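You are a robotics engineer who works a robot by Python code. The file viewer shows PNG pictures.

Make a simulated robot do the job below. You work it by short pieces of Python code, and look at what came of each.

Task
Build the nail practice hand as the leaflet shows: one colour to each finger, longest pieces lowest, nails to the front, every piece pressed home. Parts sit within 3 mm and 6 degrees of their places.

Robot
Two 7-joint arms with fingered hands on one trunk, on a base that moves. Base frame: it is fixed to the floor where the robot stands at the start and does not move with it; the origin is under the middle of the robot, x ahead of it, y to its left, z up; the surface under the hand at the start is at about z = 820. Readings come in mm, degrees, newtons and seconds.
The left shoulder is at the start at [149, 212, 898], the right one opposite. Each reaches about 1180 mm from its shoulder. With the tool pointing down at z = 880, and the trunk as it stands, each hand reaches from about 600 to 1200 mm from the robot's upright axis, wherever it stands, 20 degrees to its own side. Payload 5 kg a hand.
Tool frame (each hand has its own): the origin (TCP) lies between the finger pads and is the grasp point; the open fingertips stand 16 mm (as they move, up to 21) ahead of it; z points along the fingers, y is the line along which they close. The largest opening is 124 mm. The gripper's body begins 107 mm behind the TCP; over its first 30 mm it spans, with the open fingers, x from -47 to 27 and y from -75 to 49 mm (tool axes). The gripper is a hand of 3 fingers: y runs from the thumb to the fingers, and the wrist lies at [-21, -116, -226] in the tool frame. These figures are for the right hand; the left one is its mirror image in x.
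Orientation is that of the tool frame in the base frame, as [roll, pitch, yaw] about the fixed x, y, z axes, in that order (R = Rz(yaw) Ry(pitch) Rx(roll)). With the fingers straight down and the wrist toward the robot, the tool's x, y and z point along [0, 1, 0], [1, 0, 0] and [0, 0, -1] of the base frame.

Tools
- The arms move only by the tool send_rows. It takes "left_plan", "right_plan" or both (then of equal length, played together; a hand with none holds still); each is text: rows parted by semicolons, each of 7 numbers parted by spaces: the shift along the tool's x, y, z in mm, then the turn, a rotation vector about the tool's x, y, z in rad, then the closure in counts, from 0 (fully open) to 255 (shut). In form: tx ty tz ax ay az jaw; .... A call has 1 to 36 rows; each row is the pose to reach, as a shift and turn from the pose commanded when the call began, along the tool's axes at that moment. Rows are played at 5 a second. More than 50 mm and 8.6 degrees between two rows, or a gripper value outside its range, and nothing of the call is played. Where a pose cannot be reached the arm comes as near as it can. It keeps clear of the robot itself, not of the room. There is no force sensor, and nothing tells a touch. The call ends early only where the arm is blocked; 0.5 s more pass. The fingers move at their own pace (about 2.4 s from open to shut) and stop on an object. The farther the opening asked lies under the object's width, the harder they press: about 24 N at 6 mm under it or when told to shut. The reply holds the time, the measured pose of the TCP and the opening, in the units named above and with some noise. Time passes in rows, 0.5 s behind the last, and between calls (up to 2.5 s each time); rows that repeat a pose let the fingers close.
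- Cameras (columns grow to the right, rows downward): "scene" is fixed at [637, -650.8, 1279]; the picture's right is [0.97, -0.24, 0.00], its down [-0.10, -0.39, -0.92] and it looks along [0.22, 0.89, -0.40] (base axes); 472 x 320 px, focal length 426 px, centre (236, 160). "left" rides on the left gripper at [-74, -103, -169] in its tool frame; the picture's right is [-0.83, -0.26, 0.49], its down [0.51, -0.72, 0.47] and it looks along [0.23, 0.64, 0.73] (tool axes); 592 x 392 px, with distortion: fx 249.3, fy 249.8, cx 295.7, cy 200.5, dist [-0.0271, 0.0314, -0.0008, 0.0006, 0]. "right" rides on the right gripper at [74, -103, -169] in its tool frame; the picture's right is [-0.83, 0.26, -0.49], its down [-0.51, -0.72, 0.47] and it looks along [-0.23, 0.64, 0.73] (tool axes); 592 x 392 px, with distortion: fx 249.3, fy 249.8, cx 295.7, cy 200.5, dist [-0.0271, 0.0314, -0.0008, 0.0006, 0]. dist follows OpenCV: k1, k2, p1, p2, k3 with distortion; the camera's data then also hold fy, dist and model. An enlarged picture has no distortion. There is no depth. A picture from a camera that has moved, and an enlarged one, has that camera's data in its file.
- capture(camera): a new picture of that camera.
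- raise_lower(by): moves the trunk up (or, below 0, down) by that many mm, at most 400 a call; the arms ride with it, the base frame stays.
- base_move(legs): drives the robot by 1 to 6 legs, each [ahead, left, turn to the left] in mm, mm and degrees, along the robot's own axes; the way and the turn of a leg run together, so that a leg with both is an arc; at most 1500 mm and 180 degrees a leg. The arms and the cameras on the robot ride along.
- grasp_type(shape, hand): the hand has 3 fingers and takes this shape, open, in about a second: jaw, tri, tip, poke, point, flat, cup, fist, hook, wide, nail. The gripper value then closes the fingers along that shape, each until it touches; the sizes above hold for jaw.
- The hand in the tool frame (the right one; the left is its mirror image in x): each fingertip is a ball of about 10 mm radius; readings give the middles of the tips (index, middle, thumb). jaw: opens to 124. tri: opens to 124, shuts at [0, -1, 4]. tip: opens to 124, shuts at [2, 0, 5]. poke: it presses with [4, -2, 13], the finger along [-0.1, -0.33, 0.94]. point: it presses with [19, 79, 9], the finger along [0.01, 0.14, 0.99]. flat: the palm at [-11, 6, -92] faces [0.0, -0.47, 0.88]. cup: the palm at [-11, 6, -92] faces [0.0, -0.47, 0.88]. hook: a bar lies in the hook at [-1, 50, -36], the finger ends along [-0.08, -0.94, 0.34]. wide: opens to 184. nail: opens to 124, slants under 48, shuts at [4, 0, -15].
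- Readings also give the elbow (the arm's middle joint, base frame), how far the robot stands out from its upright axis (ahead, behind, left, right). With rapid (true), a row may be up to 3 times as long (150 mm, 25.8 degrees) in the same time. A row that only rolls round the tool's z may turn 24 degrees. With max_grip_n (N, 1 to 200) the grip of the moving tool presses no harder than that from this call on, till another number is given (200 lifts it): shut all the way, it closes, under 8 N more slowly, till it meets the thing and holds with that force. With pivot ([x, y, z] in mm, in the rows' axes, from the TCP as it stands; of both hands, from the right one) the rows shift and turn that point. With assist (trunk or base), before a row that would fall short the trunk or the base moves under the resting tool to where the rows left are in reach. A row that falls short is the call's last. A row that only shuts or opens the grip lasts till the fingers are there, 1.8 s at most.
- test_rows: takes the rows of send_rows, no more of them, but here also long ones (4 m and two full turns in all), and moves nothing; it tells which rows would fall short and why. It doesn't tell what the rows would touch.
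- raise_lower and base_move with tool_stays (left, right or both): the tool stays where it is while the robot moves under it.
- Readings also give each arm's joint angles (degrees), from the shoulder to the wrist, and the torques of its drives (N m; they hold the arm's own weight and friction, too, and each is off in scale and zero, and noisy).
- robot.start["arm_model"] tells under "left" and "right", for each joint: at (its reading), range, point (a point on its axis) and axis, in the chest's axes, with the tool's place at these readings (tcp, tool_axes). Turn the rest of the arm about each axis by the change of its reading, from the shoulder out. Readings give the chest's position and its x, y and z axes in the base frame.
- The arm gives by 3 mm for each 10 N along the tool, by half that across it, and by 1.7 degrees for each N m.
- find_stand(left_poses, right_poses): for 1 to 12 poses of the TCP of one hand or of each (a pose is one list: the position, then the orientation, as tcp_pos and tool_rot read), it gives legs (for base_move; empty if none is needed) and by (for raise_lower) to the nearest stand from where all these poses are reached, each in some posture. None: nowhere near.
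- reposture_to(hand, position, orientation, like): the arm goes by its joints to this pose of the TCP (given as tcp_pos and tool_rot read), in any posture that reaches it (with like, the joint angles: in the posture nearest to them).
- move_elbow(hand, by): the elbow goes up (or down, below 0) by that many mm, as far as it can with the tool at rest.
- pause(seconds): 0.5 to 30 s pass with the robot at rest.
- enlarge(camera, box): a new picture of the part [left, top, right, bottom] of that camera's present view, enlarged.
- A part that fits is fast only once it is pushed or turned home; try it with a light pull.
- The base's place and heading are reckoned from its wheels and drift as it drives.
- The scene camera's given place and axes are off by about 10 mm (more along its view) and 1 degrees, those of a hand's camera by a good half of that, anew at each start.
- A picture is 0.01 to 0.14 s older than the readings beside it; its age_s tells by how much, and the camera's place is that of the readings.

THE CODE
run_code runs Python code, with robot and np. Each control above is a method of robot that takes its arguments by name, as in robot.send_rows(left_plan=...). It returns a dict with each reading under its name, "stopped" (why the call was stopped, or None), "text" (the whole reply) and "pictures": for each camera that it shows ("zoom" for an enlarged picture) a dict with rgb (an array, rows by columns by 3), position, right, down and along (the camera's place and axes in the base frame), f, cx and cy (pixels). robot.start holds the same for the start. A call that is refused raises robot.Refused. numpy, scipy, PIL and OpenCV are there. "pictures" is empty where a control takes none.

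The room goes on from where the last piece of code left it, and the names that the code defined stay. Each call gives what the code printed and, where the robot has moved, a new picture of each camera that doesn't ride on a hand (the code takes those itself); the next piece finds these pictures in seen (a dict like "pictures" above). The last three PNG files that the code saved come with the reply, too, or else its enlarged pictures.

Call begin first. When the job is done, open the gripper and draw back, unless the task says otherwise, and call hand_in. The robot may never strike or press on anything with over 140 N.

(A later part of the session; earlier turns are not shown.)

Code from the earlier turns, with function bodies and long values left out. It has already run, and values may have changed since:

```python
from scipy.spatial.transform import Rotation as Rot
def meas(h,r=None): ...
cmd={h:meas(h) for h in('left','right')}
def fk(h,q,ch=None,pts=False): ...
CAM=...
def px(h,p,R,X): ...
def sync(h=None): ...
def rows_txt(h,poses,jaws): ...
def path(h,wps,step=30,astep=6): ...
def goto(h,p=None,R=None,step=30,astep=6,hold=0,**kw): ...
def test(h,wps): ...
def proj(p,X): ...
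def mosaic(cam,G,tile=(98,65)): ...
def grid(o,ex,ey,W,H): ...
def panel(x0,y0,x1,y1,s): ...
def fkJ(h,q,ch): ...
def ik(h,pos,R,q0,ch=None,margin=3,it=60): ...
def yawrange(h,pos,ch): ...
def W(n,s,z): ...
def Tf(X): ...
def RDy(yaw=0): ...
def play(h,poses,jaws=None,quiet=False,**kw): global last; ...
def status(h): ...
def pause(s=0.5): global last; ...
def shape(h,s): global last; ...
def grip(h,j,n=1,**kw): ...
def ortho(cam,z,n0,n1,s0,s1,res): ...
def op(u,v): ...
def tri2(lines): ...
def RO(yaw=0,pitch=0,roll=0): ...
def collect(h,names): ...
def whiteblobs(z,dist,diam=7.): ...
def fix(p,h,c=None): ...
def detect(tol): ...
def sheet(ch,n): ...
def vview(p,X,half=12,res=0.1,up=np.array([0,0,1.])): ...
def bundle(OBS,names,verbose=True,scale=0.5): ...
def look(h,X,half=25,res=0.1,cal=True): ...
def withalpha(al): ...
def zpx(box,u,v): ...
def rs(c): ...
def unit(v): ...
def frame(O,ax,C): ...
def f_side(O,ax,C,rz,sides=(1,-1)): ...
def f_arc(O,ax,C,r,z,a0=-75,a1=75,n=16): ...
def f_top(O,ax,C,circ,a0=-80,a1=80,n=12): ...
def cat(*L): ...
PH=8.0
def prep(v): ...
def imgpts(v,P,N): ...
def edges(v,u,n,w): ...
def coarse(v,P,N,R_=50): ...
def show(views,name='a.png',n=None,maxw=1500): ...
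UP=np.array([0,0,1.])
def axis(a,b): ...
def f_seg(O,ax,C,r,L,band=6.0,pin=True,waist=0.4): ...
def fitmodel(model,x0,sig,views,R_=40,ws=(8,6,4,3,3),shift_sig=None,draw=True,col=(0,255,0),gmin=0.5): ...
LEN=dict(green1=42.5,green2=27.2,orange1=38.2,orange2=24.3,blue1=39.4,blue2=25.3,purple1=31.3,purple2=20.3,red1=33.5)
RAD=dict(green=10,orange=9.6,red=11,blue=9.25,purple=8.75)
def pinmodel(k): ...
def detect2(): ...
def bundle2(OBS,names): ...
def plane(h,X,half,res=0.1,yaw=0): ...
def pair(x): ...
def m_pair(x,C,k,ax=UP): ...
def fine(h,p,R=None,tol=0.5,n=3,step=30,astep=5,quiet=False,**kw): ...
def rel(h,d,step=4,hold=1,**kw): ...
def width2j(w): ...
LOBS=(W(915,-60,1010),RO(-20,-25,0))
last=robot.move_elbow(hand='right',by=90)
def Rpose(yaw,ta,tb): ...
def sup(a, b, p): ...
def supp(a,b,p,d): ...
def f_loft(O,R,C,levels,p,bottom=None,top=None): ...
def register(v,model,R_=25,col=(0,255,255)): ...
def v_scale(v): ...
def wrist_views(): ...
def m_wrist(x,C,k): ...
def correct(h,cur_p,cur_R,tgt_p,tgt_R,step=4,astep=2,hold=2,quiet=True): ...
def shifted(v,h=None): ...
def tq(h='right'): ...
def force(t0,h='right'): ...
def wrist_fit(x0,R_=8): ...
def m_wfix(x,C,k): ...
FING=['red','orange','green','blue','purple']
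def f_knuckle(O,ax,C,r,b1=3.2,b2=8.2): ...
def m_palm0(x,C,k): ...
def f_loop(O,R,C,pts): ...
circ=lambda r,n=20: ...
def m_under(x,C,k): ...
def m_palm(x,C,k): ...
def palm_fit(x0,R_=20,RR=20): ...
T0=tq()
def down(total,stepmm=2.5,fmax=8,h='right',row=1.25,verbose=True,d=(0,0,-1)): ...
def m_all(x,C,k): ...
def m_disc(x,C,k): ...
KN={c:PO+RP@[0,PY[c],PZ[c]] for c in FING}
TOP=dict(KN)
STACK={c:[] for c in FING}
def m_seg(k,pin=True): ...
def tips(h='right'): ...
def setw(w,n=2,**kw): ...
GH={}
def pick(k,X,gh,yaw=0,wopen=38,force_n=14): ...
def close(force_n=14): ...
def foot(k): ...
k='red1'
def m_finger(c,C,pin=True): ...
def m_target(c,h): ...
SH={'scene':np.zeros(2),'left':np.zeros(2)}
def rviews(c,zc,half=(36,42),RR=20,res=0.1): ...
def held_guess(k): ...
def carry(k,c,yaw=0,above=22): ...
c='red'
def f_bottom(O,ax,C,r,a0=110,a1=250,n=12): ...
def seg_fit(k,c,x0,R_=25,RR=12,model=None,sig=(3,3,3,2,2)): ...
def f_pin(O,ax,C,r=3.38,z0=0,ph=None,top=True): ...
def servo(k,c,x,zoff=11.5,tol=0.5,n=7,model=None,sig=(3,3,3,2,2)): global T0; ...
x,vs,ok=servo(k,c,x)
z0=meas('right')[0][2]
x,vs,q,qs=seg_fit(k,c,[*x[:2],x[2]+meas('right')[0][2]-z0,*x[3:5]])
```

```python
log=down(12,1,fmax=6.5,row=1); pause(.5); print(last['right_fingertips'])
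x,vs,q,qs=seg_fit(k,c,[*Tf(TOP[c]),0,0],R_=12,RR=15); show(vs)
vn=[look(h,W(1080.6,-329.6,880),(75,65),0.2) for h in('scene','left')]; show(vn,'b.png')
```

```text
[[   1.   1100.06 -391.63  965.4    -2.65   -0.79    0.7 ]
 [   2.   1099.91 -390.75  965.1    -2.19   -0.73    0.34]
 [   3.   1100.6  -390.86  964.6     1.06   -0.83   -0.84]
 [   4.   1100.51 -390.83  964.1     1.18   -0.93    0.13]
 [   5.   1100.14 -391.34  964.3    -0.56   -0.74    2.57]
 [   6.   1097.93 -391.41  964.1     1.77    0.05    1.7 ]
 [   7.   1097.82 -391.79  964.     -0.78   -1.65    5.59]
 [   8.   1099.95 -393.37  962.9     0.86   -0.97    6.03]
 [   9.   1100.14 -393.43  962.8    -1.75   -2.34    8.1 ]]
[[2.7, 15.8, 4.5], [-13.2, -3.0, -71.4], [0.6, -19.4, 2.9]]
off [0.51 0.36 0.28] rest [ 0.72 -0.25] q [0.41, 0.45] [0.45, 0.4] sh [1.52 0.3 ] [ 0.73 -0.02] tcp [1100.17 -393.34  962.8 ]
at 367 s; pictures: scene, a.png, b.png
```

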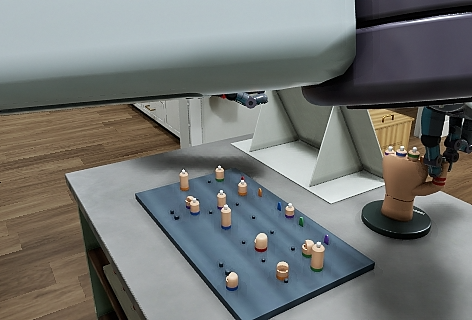

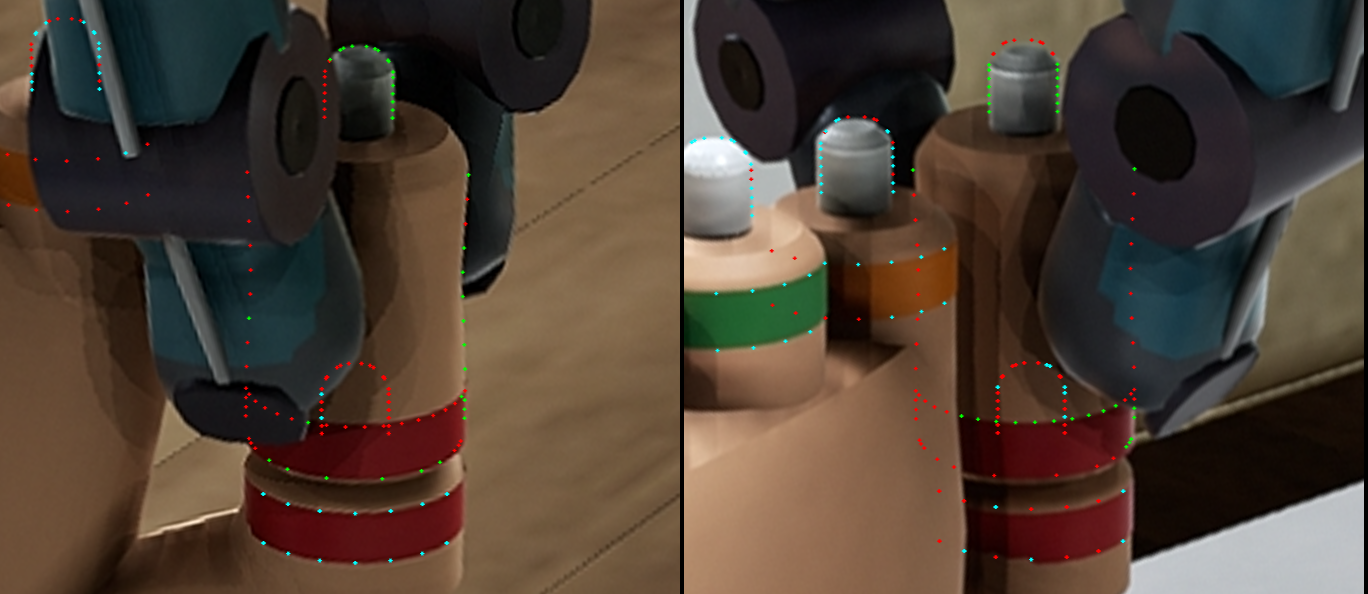

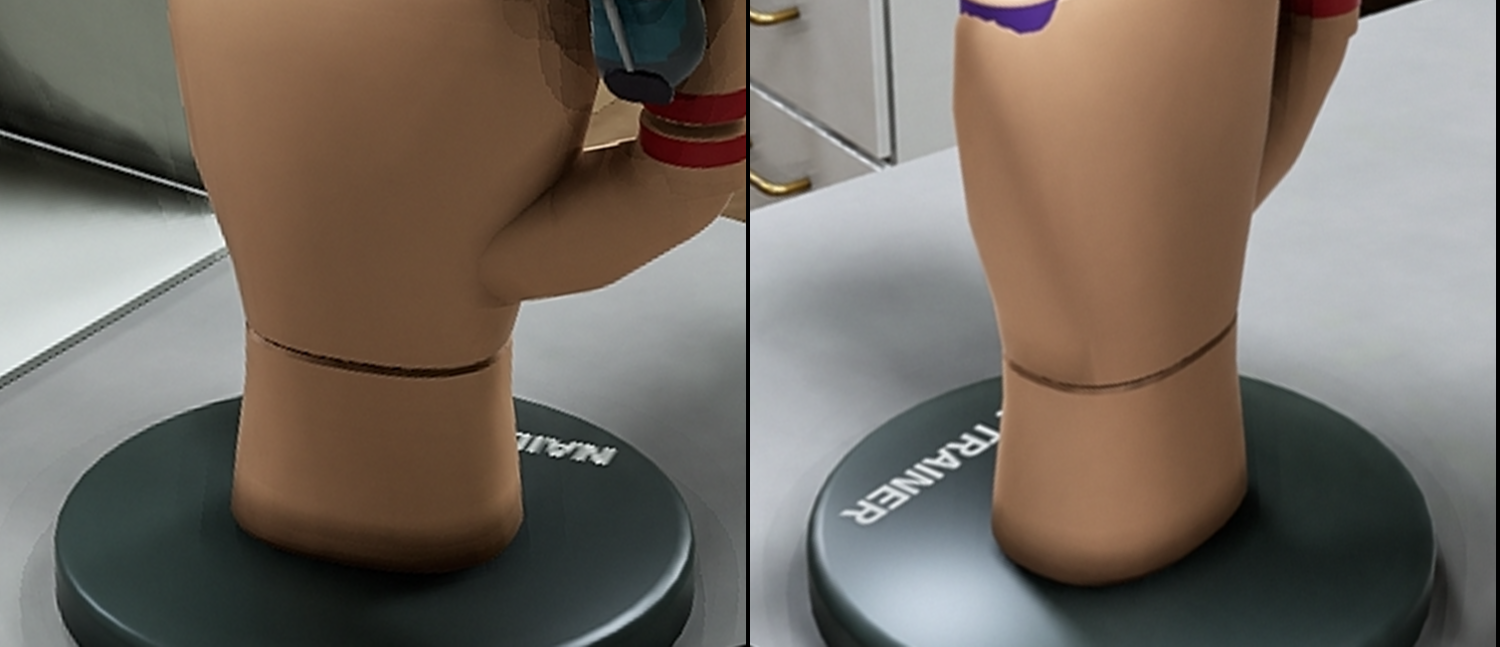

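```python
log=down(4,1,row=1,d=(0,0,1),fmax=99)
for i in range(4):
    log=down(1,1,row=1,d=(0,0,1),fmax=99); pause(.5); f=force(T0); print(f)
    x,vs,q,qs=seg_fit(k,c,[*Tf(TOP[c]),0,0],R_=15,RR=15)
    if f[2]<-1.5 or x[2]-TOP[c][2]>1: break
show(vs)
```

```text
[[   1.   1100.17 -393.34  962.8    -1.74   -2.29    8.08]
 [   2.   1099.88 -392.93  963.1    -0.09   -0.89    5.05]
 [   3.   1099.79 -393.22  963.2     2.09   -0.08    2.86]
 [   4.   1098.81 -393.35  964.1    -1.94   -1.38    4.66]]
[[   1.   1099.02 -392.99  964.3    -3.19   -1.97    3.6 ]]
[-3.06 -2.06  3.39]
off [-0.48 -0.2   0.78] rest [0.57 0.27] q [0.43, 0.27] [0.44, 0.42] sh [0.36 0.29] [ 0.53 -1.22] tcp [1099.02 -392.99  964.3 ]
[[   1.   1098.9  -393.06  964.4    -0.08   -1.      0.34]]
[-3.49 -1.75  1.61]
off [-0.37 -0.22  0.74] rest [0.58 0.31] q [0.43, 0.29] [0.38, 0.42] sh [0.26 0.28] [ 0.63 -1.11] tcp [1098.9  -393.06  964.4 ]
[[   1.   1099.15 -392.92  964.3    -3.56   -0.47    1.12]]
[-3.83 -0.13  0.9 ]
off [-0.44 -0.34  0.64] rest [0.82 0.13] q [0.44, 0.29] [0.4, 0.42] sh [0.5  0.17] [ 0.28 -1.35] tcp [1099.22 -393.05  964.3 ]
[[   1.   1099.27 -392.86  964.5    -1.22    1.09   -1.8 ]]
[-2.06  0.26 -1.5 ]
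off [-0.28 -0.31  0.67] rest [0.71 0.3 ] q [0.48, 0.3] [0.38, 0.42] sh [ 0.3  -0.03] [ 0.24 -1.4 ] tcp [1099.27 -392.86  964.5 ]
at 374 s; pictures: scene, a.png
```

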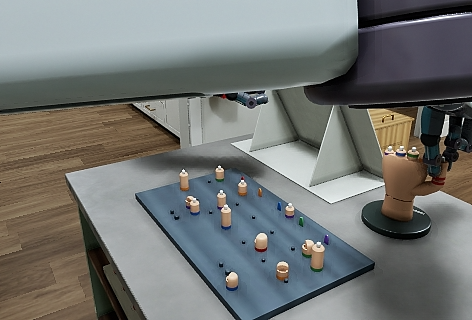

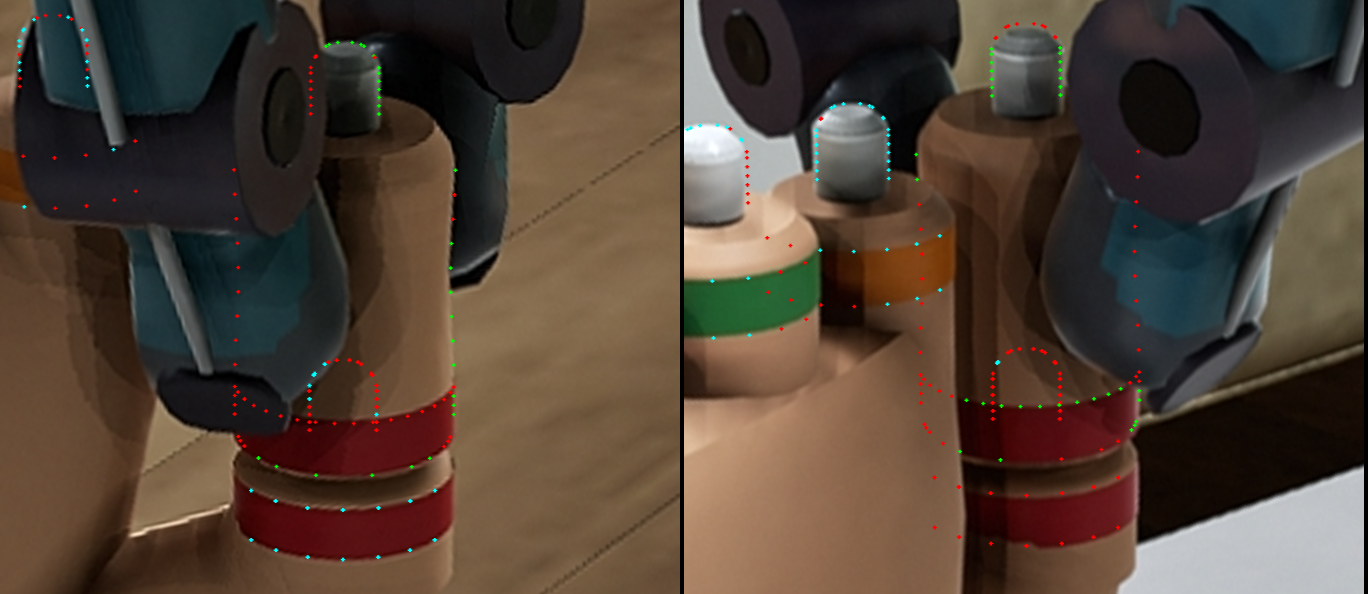

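```python
def release(k,w=None,up=45):
    setw(w or 2*RAD[k.lstrip('t').rstrip('12')]+14,2); wv=last['right_grip_width']
    rel('right',(0,0,up),step=6,quiet=True); pause(.5); print('released',wv)
def survey(k,c,model=None,x0=None,sig=(1,1,2,2,2)):
    lo=TOP[c][2]-(24 if STACK[c] else 14); hi=TOP[c][2]+LEN.get(k,20)+14
    def tm(h):
        i=FING.index(c); near=[FING[j] for j in (i-1,i+1) if 0<=j<5] if h=='scene' else [FING[j] for j in (i+1,i+2) if j<5]
        def own(C):
            if STACK[c]: kk,O,ax=STACK[c][-1]; return f_seg(O,ax,C,RAD[c],LEN[kk],pin=False)
            return cat(*[f_arc(KN[c],UP,C,RAD[c]+.23,-b,-60,60,12) for b in(2.6,8.0)])
        return lambda C: cat(own(C),own(C),*[m_finger(d,C) for d in near])
    vs=[];qs=[]
    for h in('scene','left'):
        v=look(h,np.r_[TOP[c][:2],(lo+hi)/2],(34,(hi-lo)/2),0.1); v['cx']+=SH[h][0]*10; v['cy']+=SH[h][1]*10
        q,s=register(v,tm(h),15); SH[h]=SH[h]+s; vs.append(v); qs.append(q)
    x,q,sh=fitmodel(model or m_seg(k),[*Tf(TOP[c]),0,0] if x0 is None else x0,sig,vs,R_=15)
    print('SEAT',k,'off',x[:3]-Tf(TOP[c]),'rest',x[3:],'q',qs,q,'sh',SH['scene'],SH['left']); return x,vs
def commit(k,c,x):
    O=W(*x[:3]);ax=axis(x[3],x[4]); STACK[c].append((k,O,ax))
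    if k in LEN: TOP[c]=O+ax*LEN[k]
rel('right',(0,0,-2),step=1,quiet=True)
release(k); x,vs=survey(k,c); show(vs)
```

```text
released 38.2
SEAT red1 off [-0.1  -0.19  1.  ] rest [0.07 0.48] q [0.9, 0.52] [0.67, 0.59] sh [0.36 0.13] [ 0.4  -0.96]
at 379 s; pictures: scene, a.png
```

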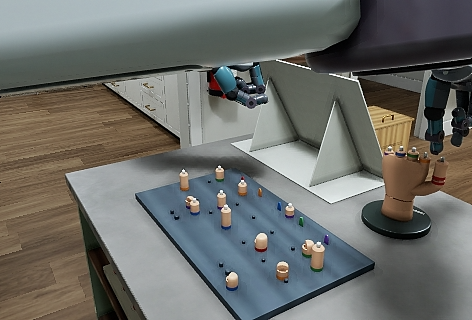

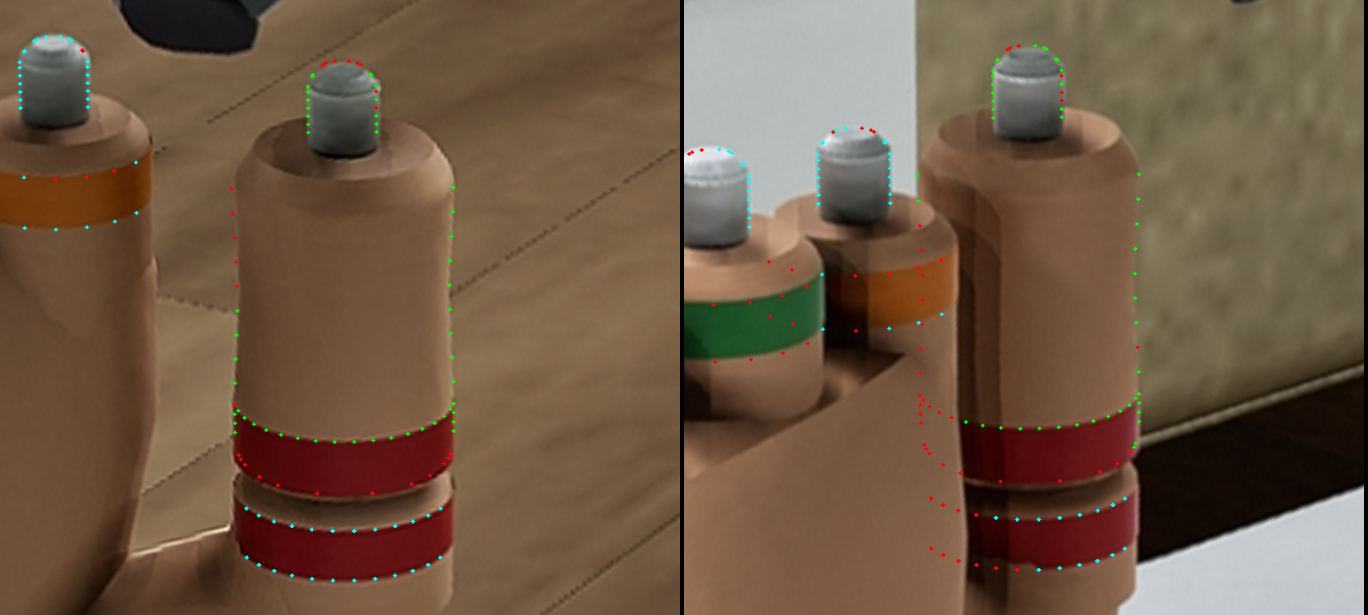

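```python
LEN['red1']=33.3
commit(k,c,x)
def servo(k,c,x,zoff=11.5,tol=0.75,n=7,model=None,sig=(3,3,3,2,2)):
    global T0
    for it in range(n):
        tgt=TOP[c]+[0,0,zoff]; tilt=np.hypot(x[3],x[4])>1.5 and it<3; cur=W(*x[:3])
        if abs(x[2]-tgt[2])<1.3: tgt[2]=x[2]
        e=tgt-cur; m=np.linalg.norm(e[:2]); e[:2]*=max(0.65,1-0.5/max(m,1e-6))
        correct('right',cur,Rpose(0,x[3],x[4]) if tilt else np.eye(3),cur+e,Rpose(0,0,0) if tilt else np.eye(3),step=3); pause(.5)
        x,vs,q,qs=seg_fit(k,c,[*Tf(tgt),*((0,0) if tilt else x[3:5]),*x[5:]],model=model,sig=sig)
        if min(q)<0.25 or min(qs)<0.3: print('POOR FIT'); return x,vs,False
        if np.linalg.norm(x[:2]-Tf(TOP[c])[:2])<tol and np.hypot(x[3],x[4])<2.2: T0=tq(); return x,vs,True
    T0=tq(); return x,vs,False
def fetch(k,gh):
    c=k[:-1]; pick(k,foot(k),gh,wopen=2*RAD[c]+17)
    v0=look('right',foot(k)+[0,0,22],(36,36),0.15)
    close(14); assert 2*RAD[c]-7<last['right_grip_width']<2*RAD[c]+1
    rel('right',(0,0,15),step=4,quiet=True); rel('right',(0,0,100),step=20,quiet=True)
    assert 2*RAD[c]-7<last['right_grip_width']<2*RAD[c]+1
    carry(k,c); x,vs,q,qs=seg_fit(k,c,[*held_guess(k),0,0],R_=40,RR=28,sig=(3,3,3,4,4)); return x,[v0]+vs
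k='orange1';c='orange'; x,vs0=fetch(k,26); show(vs0,'a.png')
```

```text
right at [766.33  -3.46 863.7 ] miss [ 0.08  2.99 -0.3 ] rot [-0.2  0.  -0.1] w 38.3 n 2
closed 14.9 [[2.6, 14.5, 4.4], [-13.1, -4.5, -64.1], [-0.2, -18.6, 2.8]]
off [ 3.05 -3.81 22.78] rest [ 1.24 -0.34] q [0.69, 0.75] [0.53, 0.59] sh [ 0.45 -0.06] [1.22 0.25] tcp [1093.33 -364.66 1022.4 ]
at 409 s; pictures: scene, a.png
```

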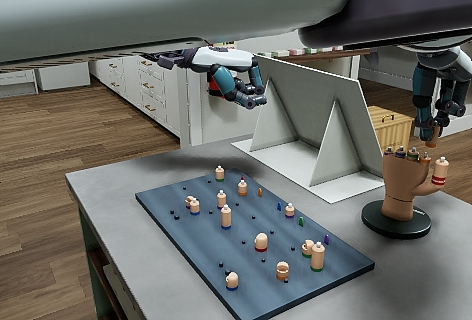

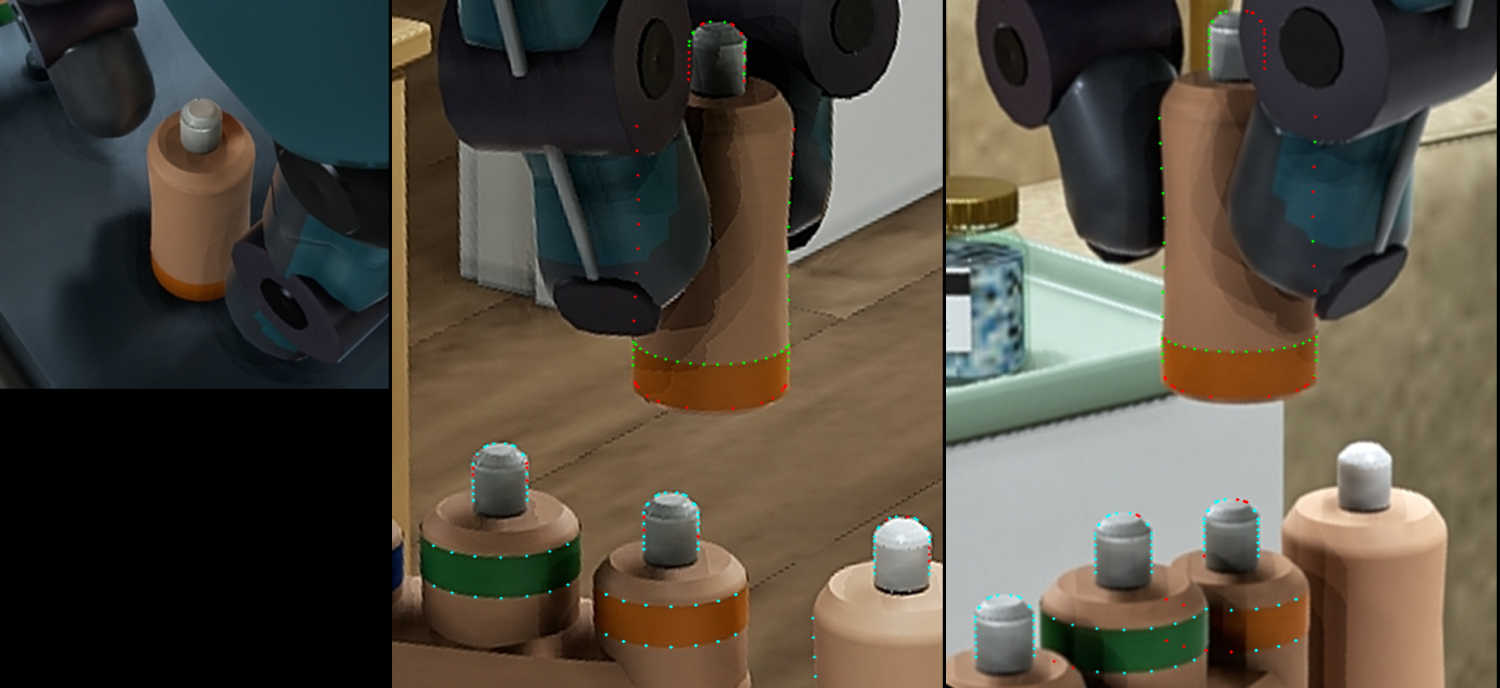

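```python
def fine(h,p,R=None,tol=0.8,n=3,step=30,astep=5,quiet=False,**kw):
    R=cmd[h][1] if R is None else R; p=np.array(p,float)
    pm,Rm=meas(h); off=0.5*(cmd[h][0]-pm) if np.linalg.norm(p-pm)<120 else np.zeros(3)
    goto(h,p+off,R,step=step,astep=astep,hold=1,quiet=True,**kw)
    for i in range(n+1):
        pause(0.5); pm,Rm=meas(h); e=p-pm
        if np.linalg.norm(e*[1,1,.6])<tol or i==n: break
        goto(h,cmd[h][0]+0.55*e,None,hold=1,quiet=True)
    if not quiet: print(h,'at',Tf(pm),'miss',Tf(pm-p),'rot',Tf(np.degrees(Rot.from_matrix(Rm@R.T).as_rotvec())),'w',last[h+'_grip_width'],'n',i)
def engage(k,c,x,model=None,sig=(3,3,3,2,2),zoff=4.0):
    z0=meas('right')[0][2]
    rel('right',(0,0,-(x[2]-TOP[c][2]-zoff)),step=1.5,quiet=True); pause(.5); f=force(T0); print('engaged F',f)
    x,vs,q,qs=seg_fit(k,c,[*x[:2],x[2]+meas('right')[0][2]-z0,*x[3:]],model=model,sig=sig); return x,vs,f
x,vs,ok=servo(k,c,x); assert ok
x,vs,f=engage(k,c,x); assert x[2]-TOP[c][2]<6.5
log=down(18,1,fmax=12,row=1); pause(.5); print(last['right_fingertips'])
x,vs,q,qs=seg_fit(k,c,[*Tf(TOP[c]),0,0],R_=12,RR=15); show(vs)
```

```text
off [-0.22  1.02 11.91] rest [ 1.23 -0.37] q [0.67, 0.76] [0.65, 0.56] sh [ 0.43 -0.01] [1.19 0.32] tcp [1090.25 -361.34 1012.4 ]
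off [ 0.07 -1.04 12.02] rest [1.92 0.06] q [0.69, 0.78] [0.67, 0.59] sh [ 0.42 -0.01] [1.19 0.34] tcp [1091.22 -360.89 1013.4 ]
off [-0.69  0.42 12.56] rest [0.5  0.04] q [0.71, 0.78] [0.64, 0.58] sh [ 0.43 -0.01] [1.22 0.35] tcp [1089.73 -359.93 1011.9 ]
off [ 0.36  0.31 12.2 ] rest [ 0.17 -0.13] q [0.71, 0.76] [0.69, 0.59] sh [ 0.43 -0.01] [1.12 0.37] tcp [1091.07 -360.33 1013.3 ]
engaged F [ 0.09  0.05 -0.45]
off [ 0.33 -0.07  3.63] rest [ 0.34 -0.61] q [0.43, 0.51] [0.64, 0.6] sh [ 0.5  -0.04] [1.13 0.33] tcp [1089.67 -361.89 1004.1 ]
[[   1.   1091.05 -361.47 1003.4    -0.38   -0.      0.24]
 [   2.   1089.6  -361.77 1001.3     0.2    -0.72    0.05]
 [   3.   1090.14 -361.72 1001.     -1.58   -0.63    1.34]
 [   4.   1090.07 -361.59 1000.9     1.7    -0.26    1.91]
 [   5.   1090.23 -361.75 1000.9    -1.7    -0.55    4.03]
 [   6.   1089.78 -361.51 1000.8    -0.52   -0.68    4.87]
 [   7.   1089.88 -361.54 1000.5    -0.5    -0.71    7.87]
 [   8.   1090.96 -360.71 1000.2    -0.95   -0.97    9.7 ]
 [   9.   1091.08 -360.65 1000.1     0.4    -1.03    8.99]
 [  10.   1091.25 -360.8  1000.     -1.5    -1.12   10.95]
 [  11.   1091.21 -361.62 1001.3    -2.36   -1.87   11.14]
 [  12.   1090.09 -361.18 1000.8    -1.19   -2.04   12.06]]
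[[2.2, 14.4, 5.5], [-12.8, -3.4, -70.5], [0.9, -18.0, 3.6]]
off [-0.18 -0.04  0.99] rest [0.4  0.11] q [0.39, 0.49] [0.72, 0.56] sh [ 0.66 -0.05] [-0.42 -0.83] tcp [1090.09 -361.18 1000.8 ]
at 424 s; pictures: scene, a.png
```

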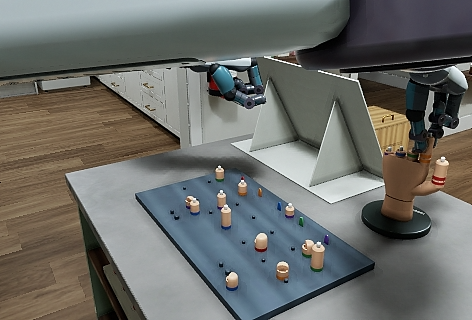

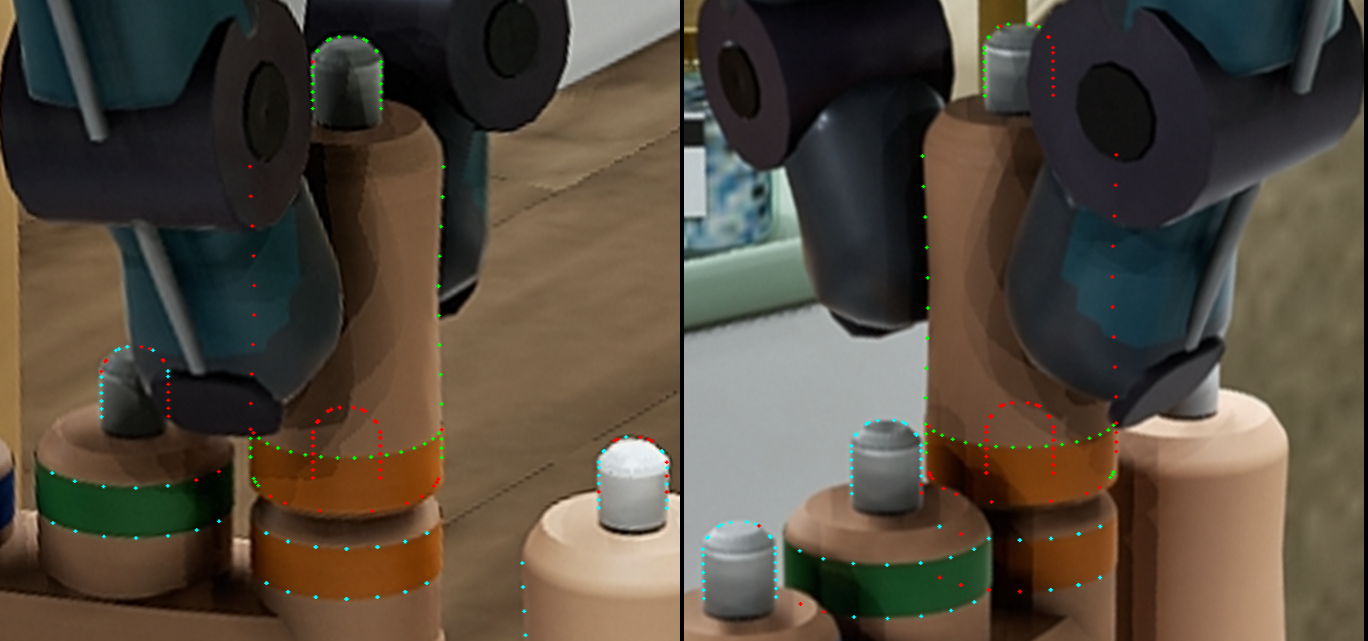

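```python
def ease(log):
    f=log[:,6]; i=np.argmax(f>1.0); back=max(0,log[-1,0]-log[i,0]-0.5)
    if back>0: rel('right',(0,0,back),step=1.5,quiet=True)
    print('eased',back,force(T0))
ease(log); release(k); x,vs=survey(k,c)
LH=RO(-25,-58,0); camt=W(760,-130,974); PH_=camt-LH@CAM['left']['t']; print(Tf(PH_),px('left',PH_,LH,KN['orange']))
q,e=ik('left',PH_,LH,last['left_joint angles']); print(q,e,Tf(np.array(fk('left',q,None,True)[2])))
test('left',[(PH_,LH)])
```

```text
eased 8.5 [0.92 0.66 0.14]
released 35.1
SEAT orange1 off [-0.26 -0.11  1.07] rest [0.05 0.05] q [0.68, 0.69] [0.79, 0.83] sh [ 0.39 -0.02] [-0.42  0.44]
[ 970.63 -146.57  971.79] [412.34 181.96 364.74]
[ 87.46  46.28 -83.03 107.47 -42.41 -37.98 109.43] 0.057867243665262934 [[ 202.99  -65.   1239.88]
 [ 201.94   18.79 1239.88]
 [ 286.81  123.6  1190.77]
 [ 509.78  343.83 1067.26]
 [ 605.7   239.32 1033.82]
 [ 750.69  -20.5   993.14]
 [ 800.32  -43.68  997.92]]
every row is in reach
left fingertips at the last pose, as now bent (base frame): [[909.0, 139.0, 1006.0], [910.0, 161.0, 1003.0], [959.0, 114.0, 1003.0]]
at 430 s; pictures: scene, 1213_zoom.png, 1215_zoom.png
```

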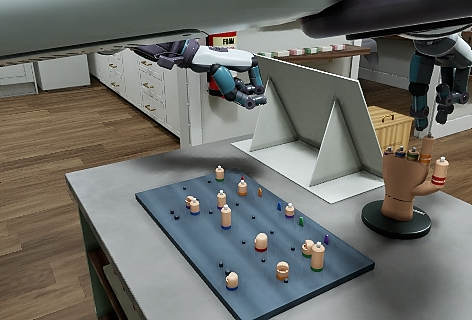

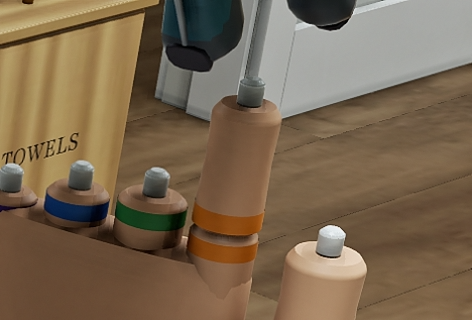

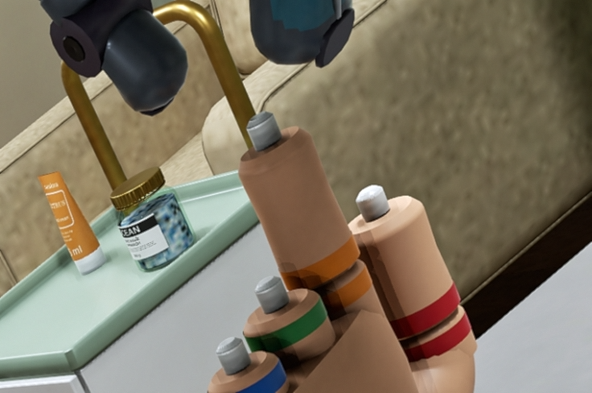

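```python
commit(k,c,x)
camt=W(745,-135,972); PH_=camt-LH@CAM['left']['t']
play('left',path('left',[(PH_+[0,0,40],LH),(PH_,LH)],step=20,astep=4)); pause(.5)
v=look('left',KN['orange']+W(-5,15,5),(40,26),0.06); print(Tf(v['position'])); show([v])
```

```text
left t 432.5 T [ 954.47 -152.72  973.3 ] rpyT [  0.  -58.2 -25.1] err [-1.16 -1.15  3.51] [-0.08 -0.18 -0.1 ] w 0.0 q [87.6, 46.9, -83.9, 110.0, -42.2, -40.0, 108.7]
[ 737.77 -128.68  978.23]
at 433 s; pictures: scene, a.png
```

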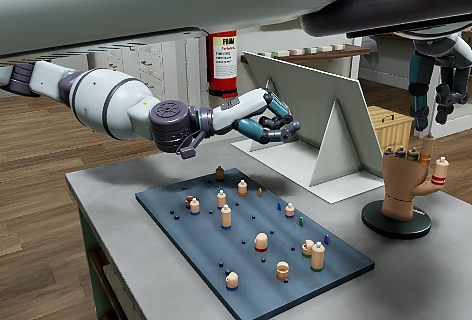

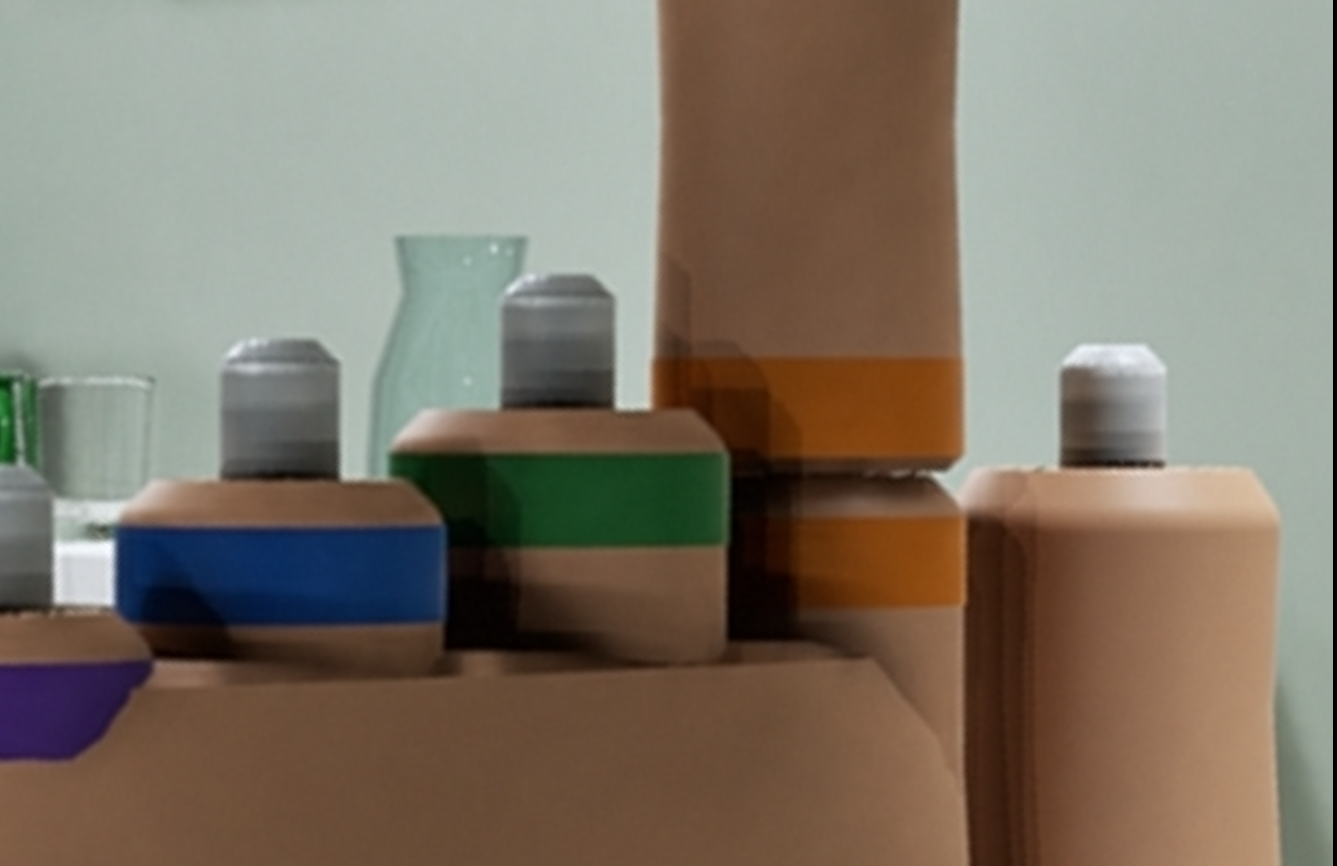

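```python
def f_bottom(O,ax,C,r,a0=110,a1=250,n=12): return f_top(O,ax,C,[(r,0.0),(r-.8,-0.95)],a0,a1,n)
goto('left',*LOBS,step=25,astep=5,quiet=True)
def place(k,c,x,fmax=11,model=None,sig=(3,3,3,2,2)):
    x,vs1,ok=servo(k,c,x,model=model,sig=sig)
    if not ok: show(vs1); raise RuntimeError('servo')
    x,vs,f=engage(k,c,x,model=model,sig=sig)
    if x[2]-TOP[c][2]>6.6 or f[2]>3.5: show(vs1+vs); raise RuntimeError('not engaged')
    log=down(18,1.5,fmax=fmax,row=.75,verbose=False); pause(.5); print('press z',log[:,3],'F',log[:,6])
    x,vs,q,qs=seg_fit(k,c,[*Tf(TOP[c]+[0,0,1]),0,0,*x[5:]],R_=12,RR=15,model=model,sig=sig)
    if x[2]-TOP[c][2]>1.6: show(vs1+vs); raise RuntimeError('not home')
    ease(log); release(k); xs,vs2=survey(k,c,model=model,x0=[*Tf(TOP[c]+[0,0,1]),0,0,*x[5:]],sig=(1,1,2,*sig[3:])); return xs,vs1+vs2
k='green1';c='green'; x,vs0=fetch(k,28); show(vs0,'b.png')
x,vs=place(k,c,x); show(vs)
```

```text
right at [ 835.31 -377.66  866.6 ] miss [-0.09  0.26  0.6 ] rot [-0.2 -0.2  0. ] w 36.7 n 0
closed 13.4 [[2.7, 13.7, 5.3], [-12.5, -5.8, -66.4], [0.0, -19.6, 2.7]]
off [ 3.1  -1.49 22.02] rest [0.13 0.15] q [0.93, 0.64] [0.54, 0.64] sh [ 0.4  -0.13] [-0.34 -0.26] tcp [1089.64 -342.15 1029.  ]
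off [ 0.37 -0.42 11.68] rest [0.12 0.14] q [0.91, 0.61] [0.67, 0.67] sh [ 0.42 -0.05] [-0.36 -0.26] tcp [1087.36 -342.09 1019.2 ]
engaged F [ 1.94  1.03 -0.59]
off [-0.25 -0.48  3.51] rest [ 0.59 -0.38] q [0.69, 0.32] [0.6, 0.63] sh [ 0.47 -0.05] [-0.41 -0.19] tcp [1084.94 -341.79 1010.2 ]
press z [1009.6 1007.8 1008.  1008.  1007.9 1006.9 1008.  1007.9 1001.9 1003.2] F [-0.07 -0.12  2.83  5.58  5.78  9.11 10.07 10.99 10.84 11.92]
off [-0.14 -0.01  1.02] rest [ 0.19 -0.03] q [0.71, 0.33] [0.63, 0.58] sh [ 0.56 -0.03] [0.77 0.05] tcp [1086.19 -340.07 1003.2 ]
eased 10.0 [-3.86 -0.4  -1.89]
released 33.9
SEAT green1 off [-0.21 -0.3   1.17] rest [-0.01  0.11] q [0.74, 0.22] [0.76, 0.33] sh [0.04 0.19] [0.16 1.74]
at 473 s; pictures: scene, b.png, a.png
```

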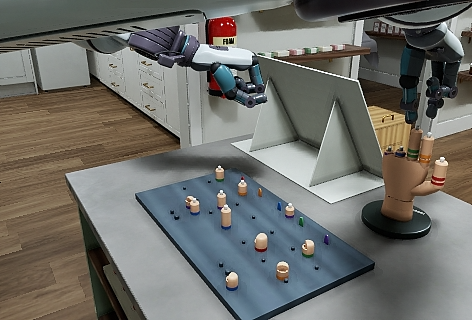

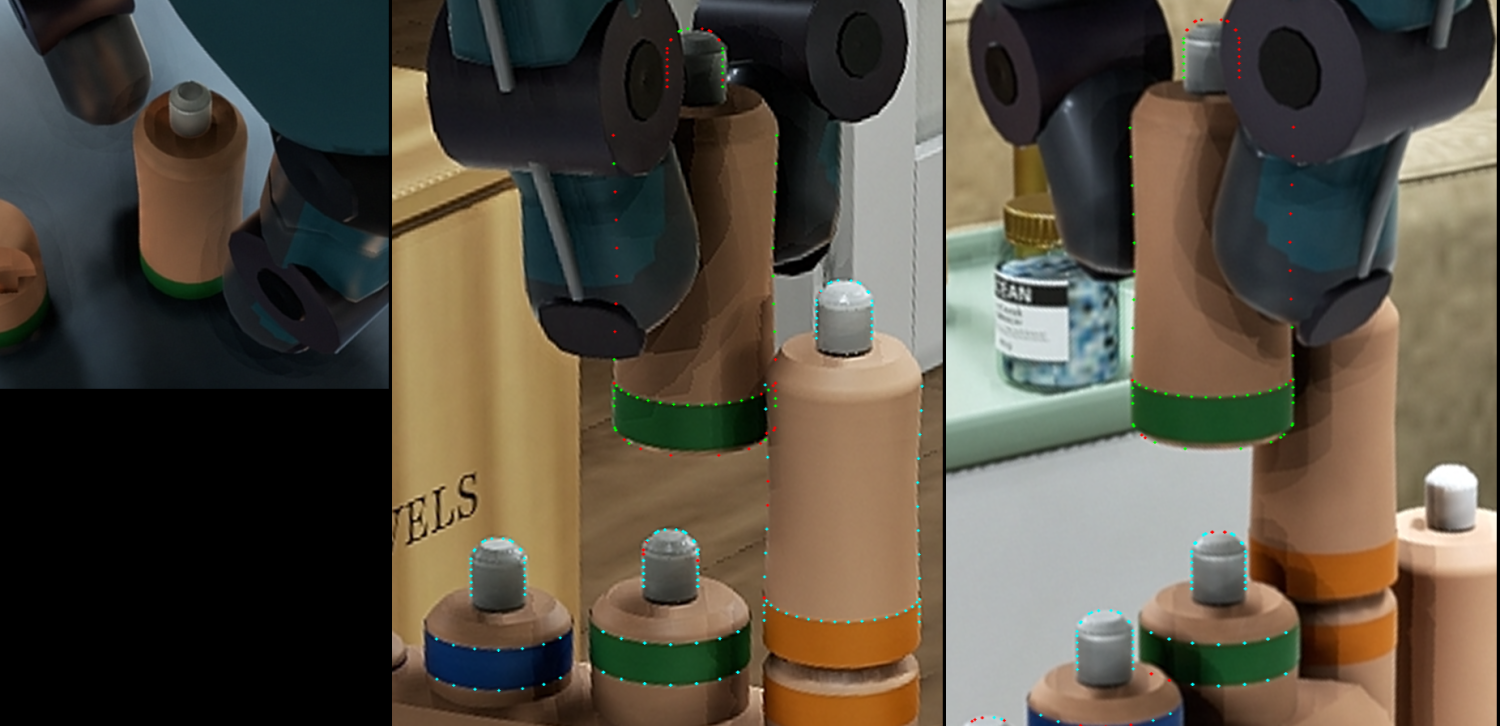

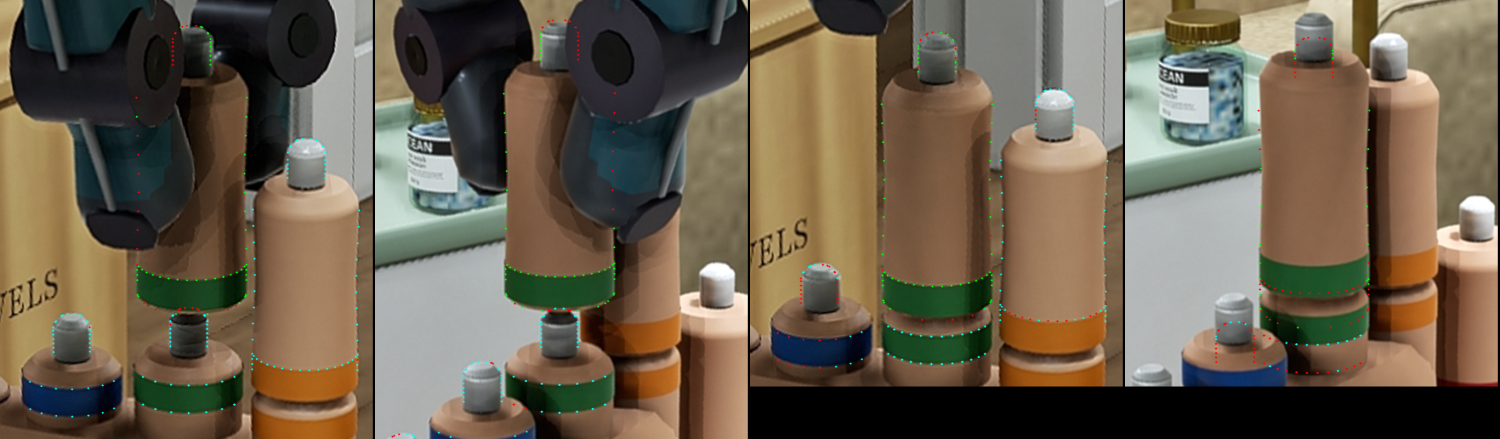

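```python
def ease(log=None):
    for i in range(8):
        f=force(T0)[2]
        if f<2.2: break
        rel('right',(0,0,float(np.clip((f-1.0)/1.7,1.0,4))),step=1.5,quiet=True)
    print('eased',force(T0))
pause(1); status('left'); SH['left']=np.zeros(2)
import inspect
def survey(k,c,model=None,x0=None,sig=(1,1,2,2,2),RR=45):
    lo=TOP[c][2]-(24 if STACK[c] else 16); hi=TOP[c][2]+LEN.get(k,20)+16
    def tm(h):
        i=FING.index(c); near=[FING[j] for j in (i-1,i+1) if 0<=j<5] if h=='scene' else [FING[j] for j in (i+1,i+2) if j<5]
        def own(C):
            if STACK[c]: kk,O,ax=STACK[c][-1]; return f_seg(O,ax,C,RAD[c],LEN[kk],pin=False)
            return cat(*[f_arc(KN[c],UP,C,RAD[c]+.23,-b,-60,60,12) for b in(2.6,8.0)])
        return lambda C: cat(own(C),own(C),*[m_finger(d,C) for d in near])
    vs=[];qs=[]
    for h in('scene','left'):
        v=look(h,np.r_[TOP[c][:2],(lo+hi)/2],(34,(hi-lo)/2),0.1)
        q,s=register(v,tm(h),15 if h=='scene' else RR); SH[h]=s; vs.append(v); qs.append(q)
    x,q,sh=fitmodel(model or m_seg(k),[*Tf(TOP[c]+[0,0,1]),0,0] if x0 is None else x0,sig,vs,R_=15)
    print('SEAT',k,'off',x[:3]-Tf(TOP[c]),'rest',x[3:],'q',qs,q,'sh',SH['scene'],SH['left']); return x,vs
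x,vs=survey(k,c); show(vs)
vn=[look(h,W(1080.6,-329.6,880),(75,65),0.2) for h in('scene','left')]; show(vn,'b.png')
```

```text
left t 473.7 T [ 915.7   -60.28 1013.  ] rpyT [  0.  -25.4 -20.1] err [ 0.7  -0.28  3.  ] [-0.14 -0.38 -0.1 ] w 0.0 q [118.7, 55.3, -102.6, 117.9, 25.9, -43.1, 74.4]
SEAT green1 off [-0.39 -0.39  1.07] rest [-0.    0.12] q [0.75, 0.5] [0.77, 0.78] sh [0.03 0.19] [ 0.1  -3.33]
at 474 s; pictures: scene, a.png, b.png
```

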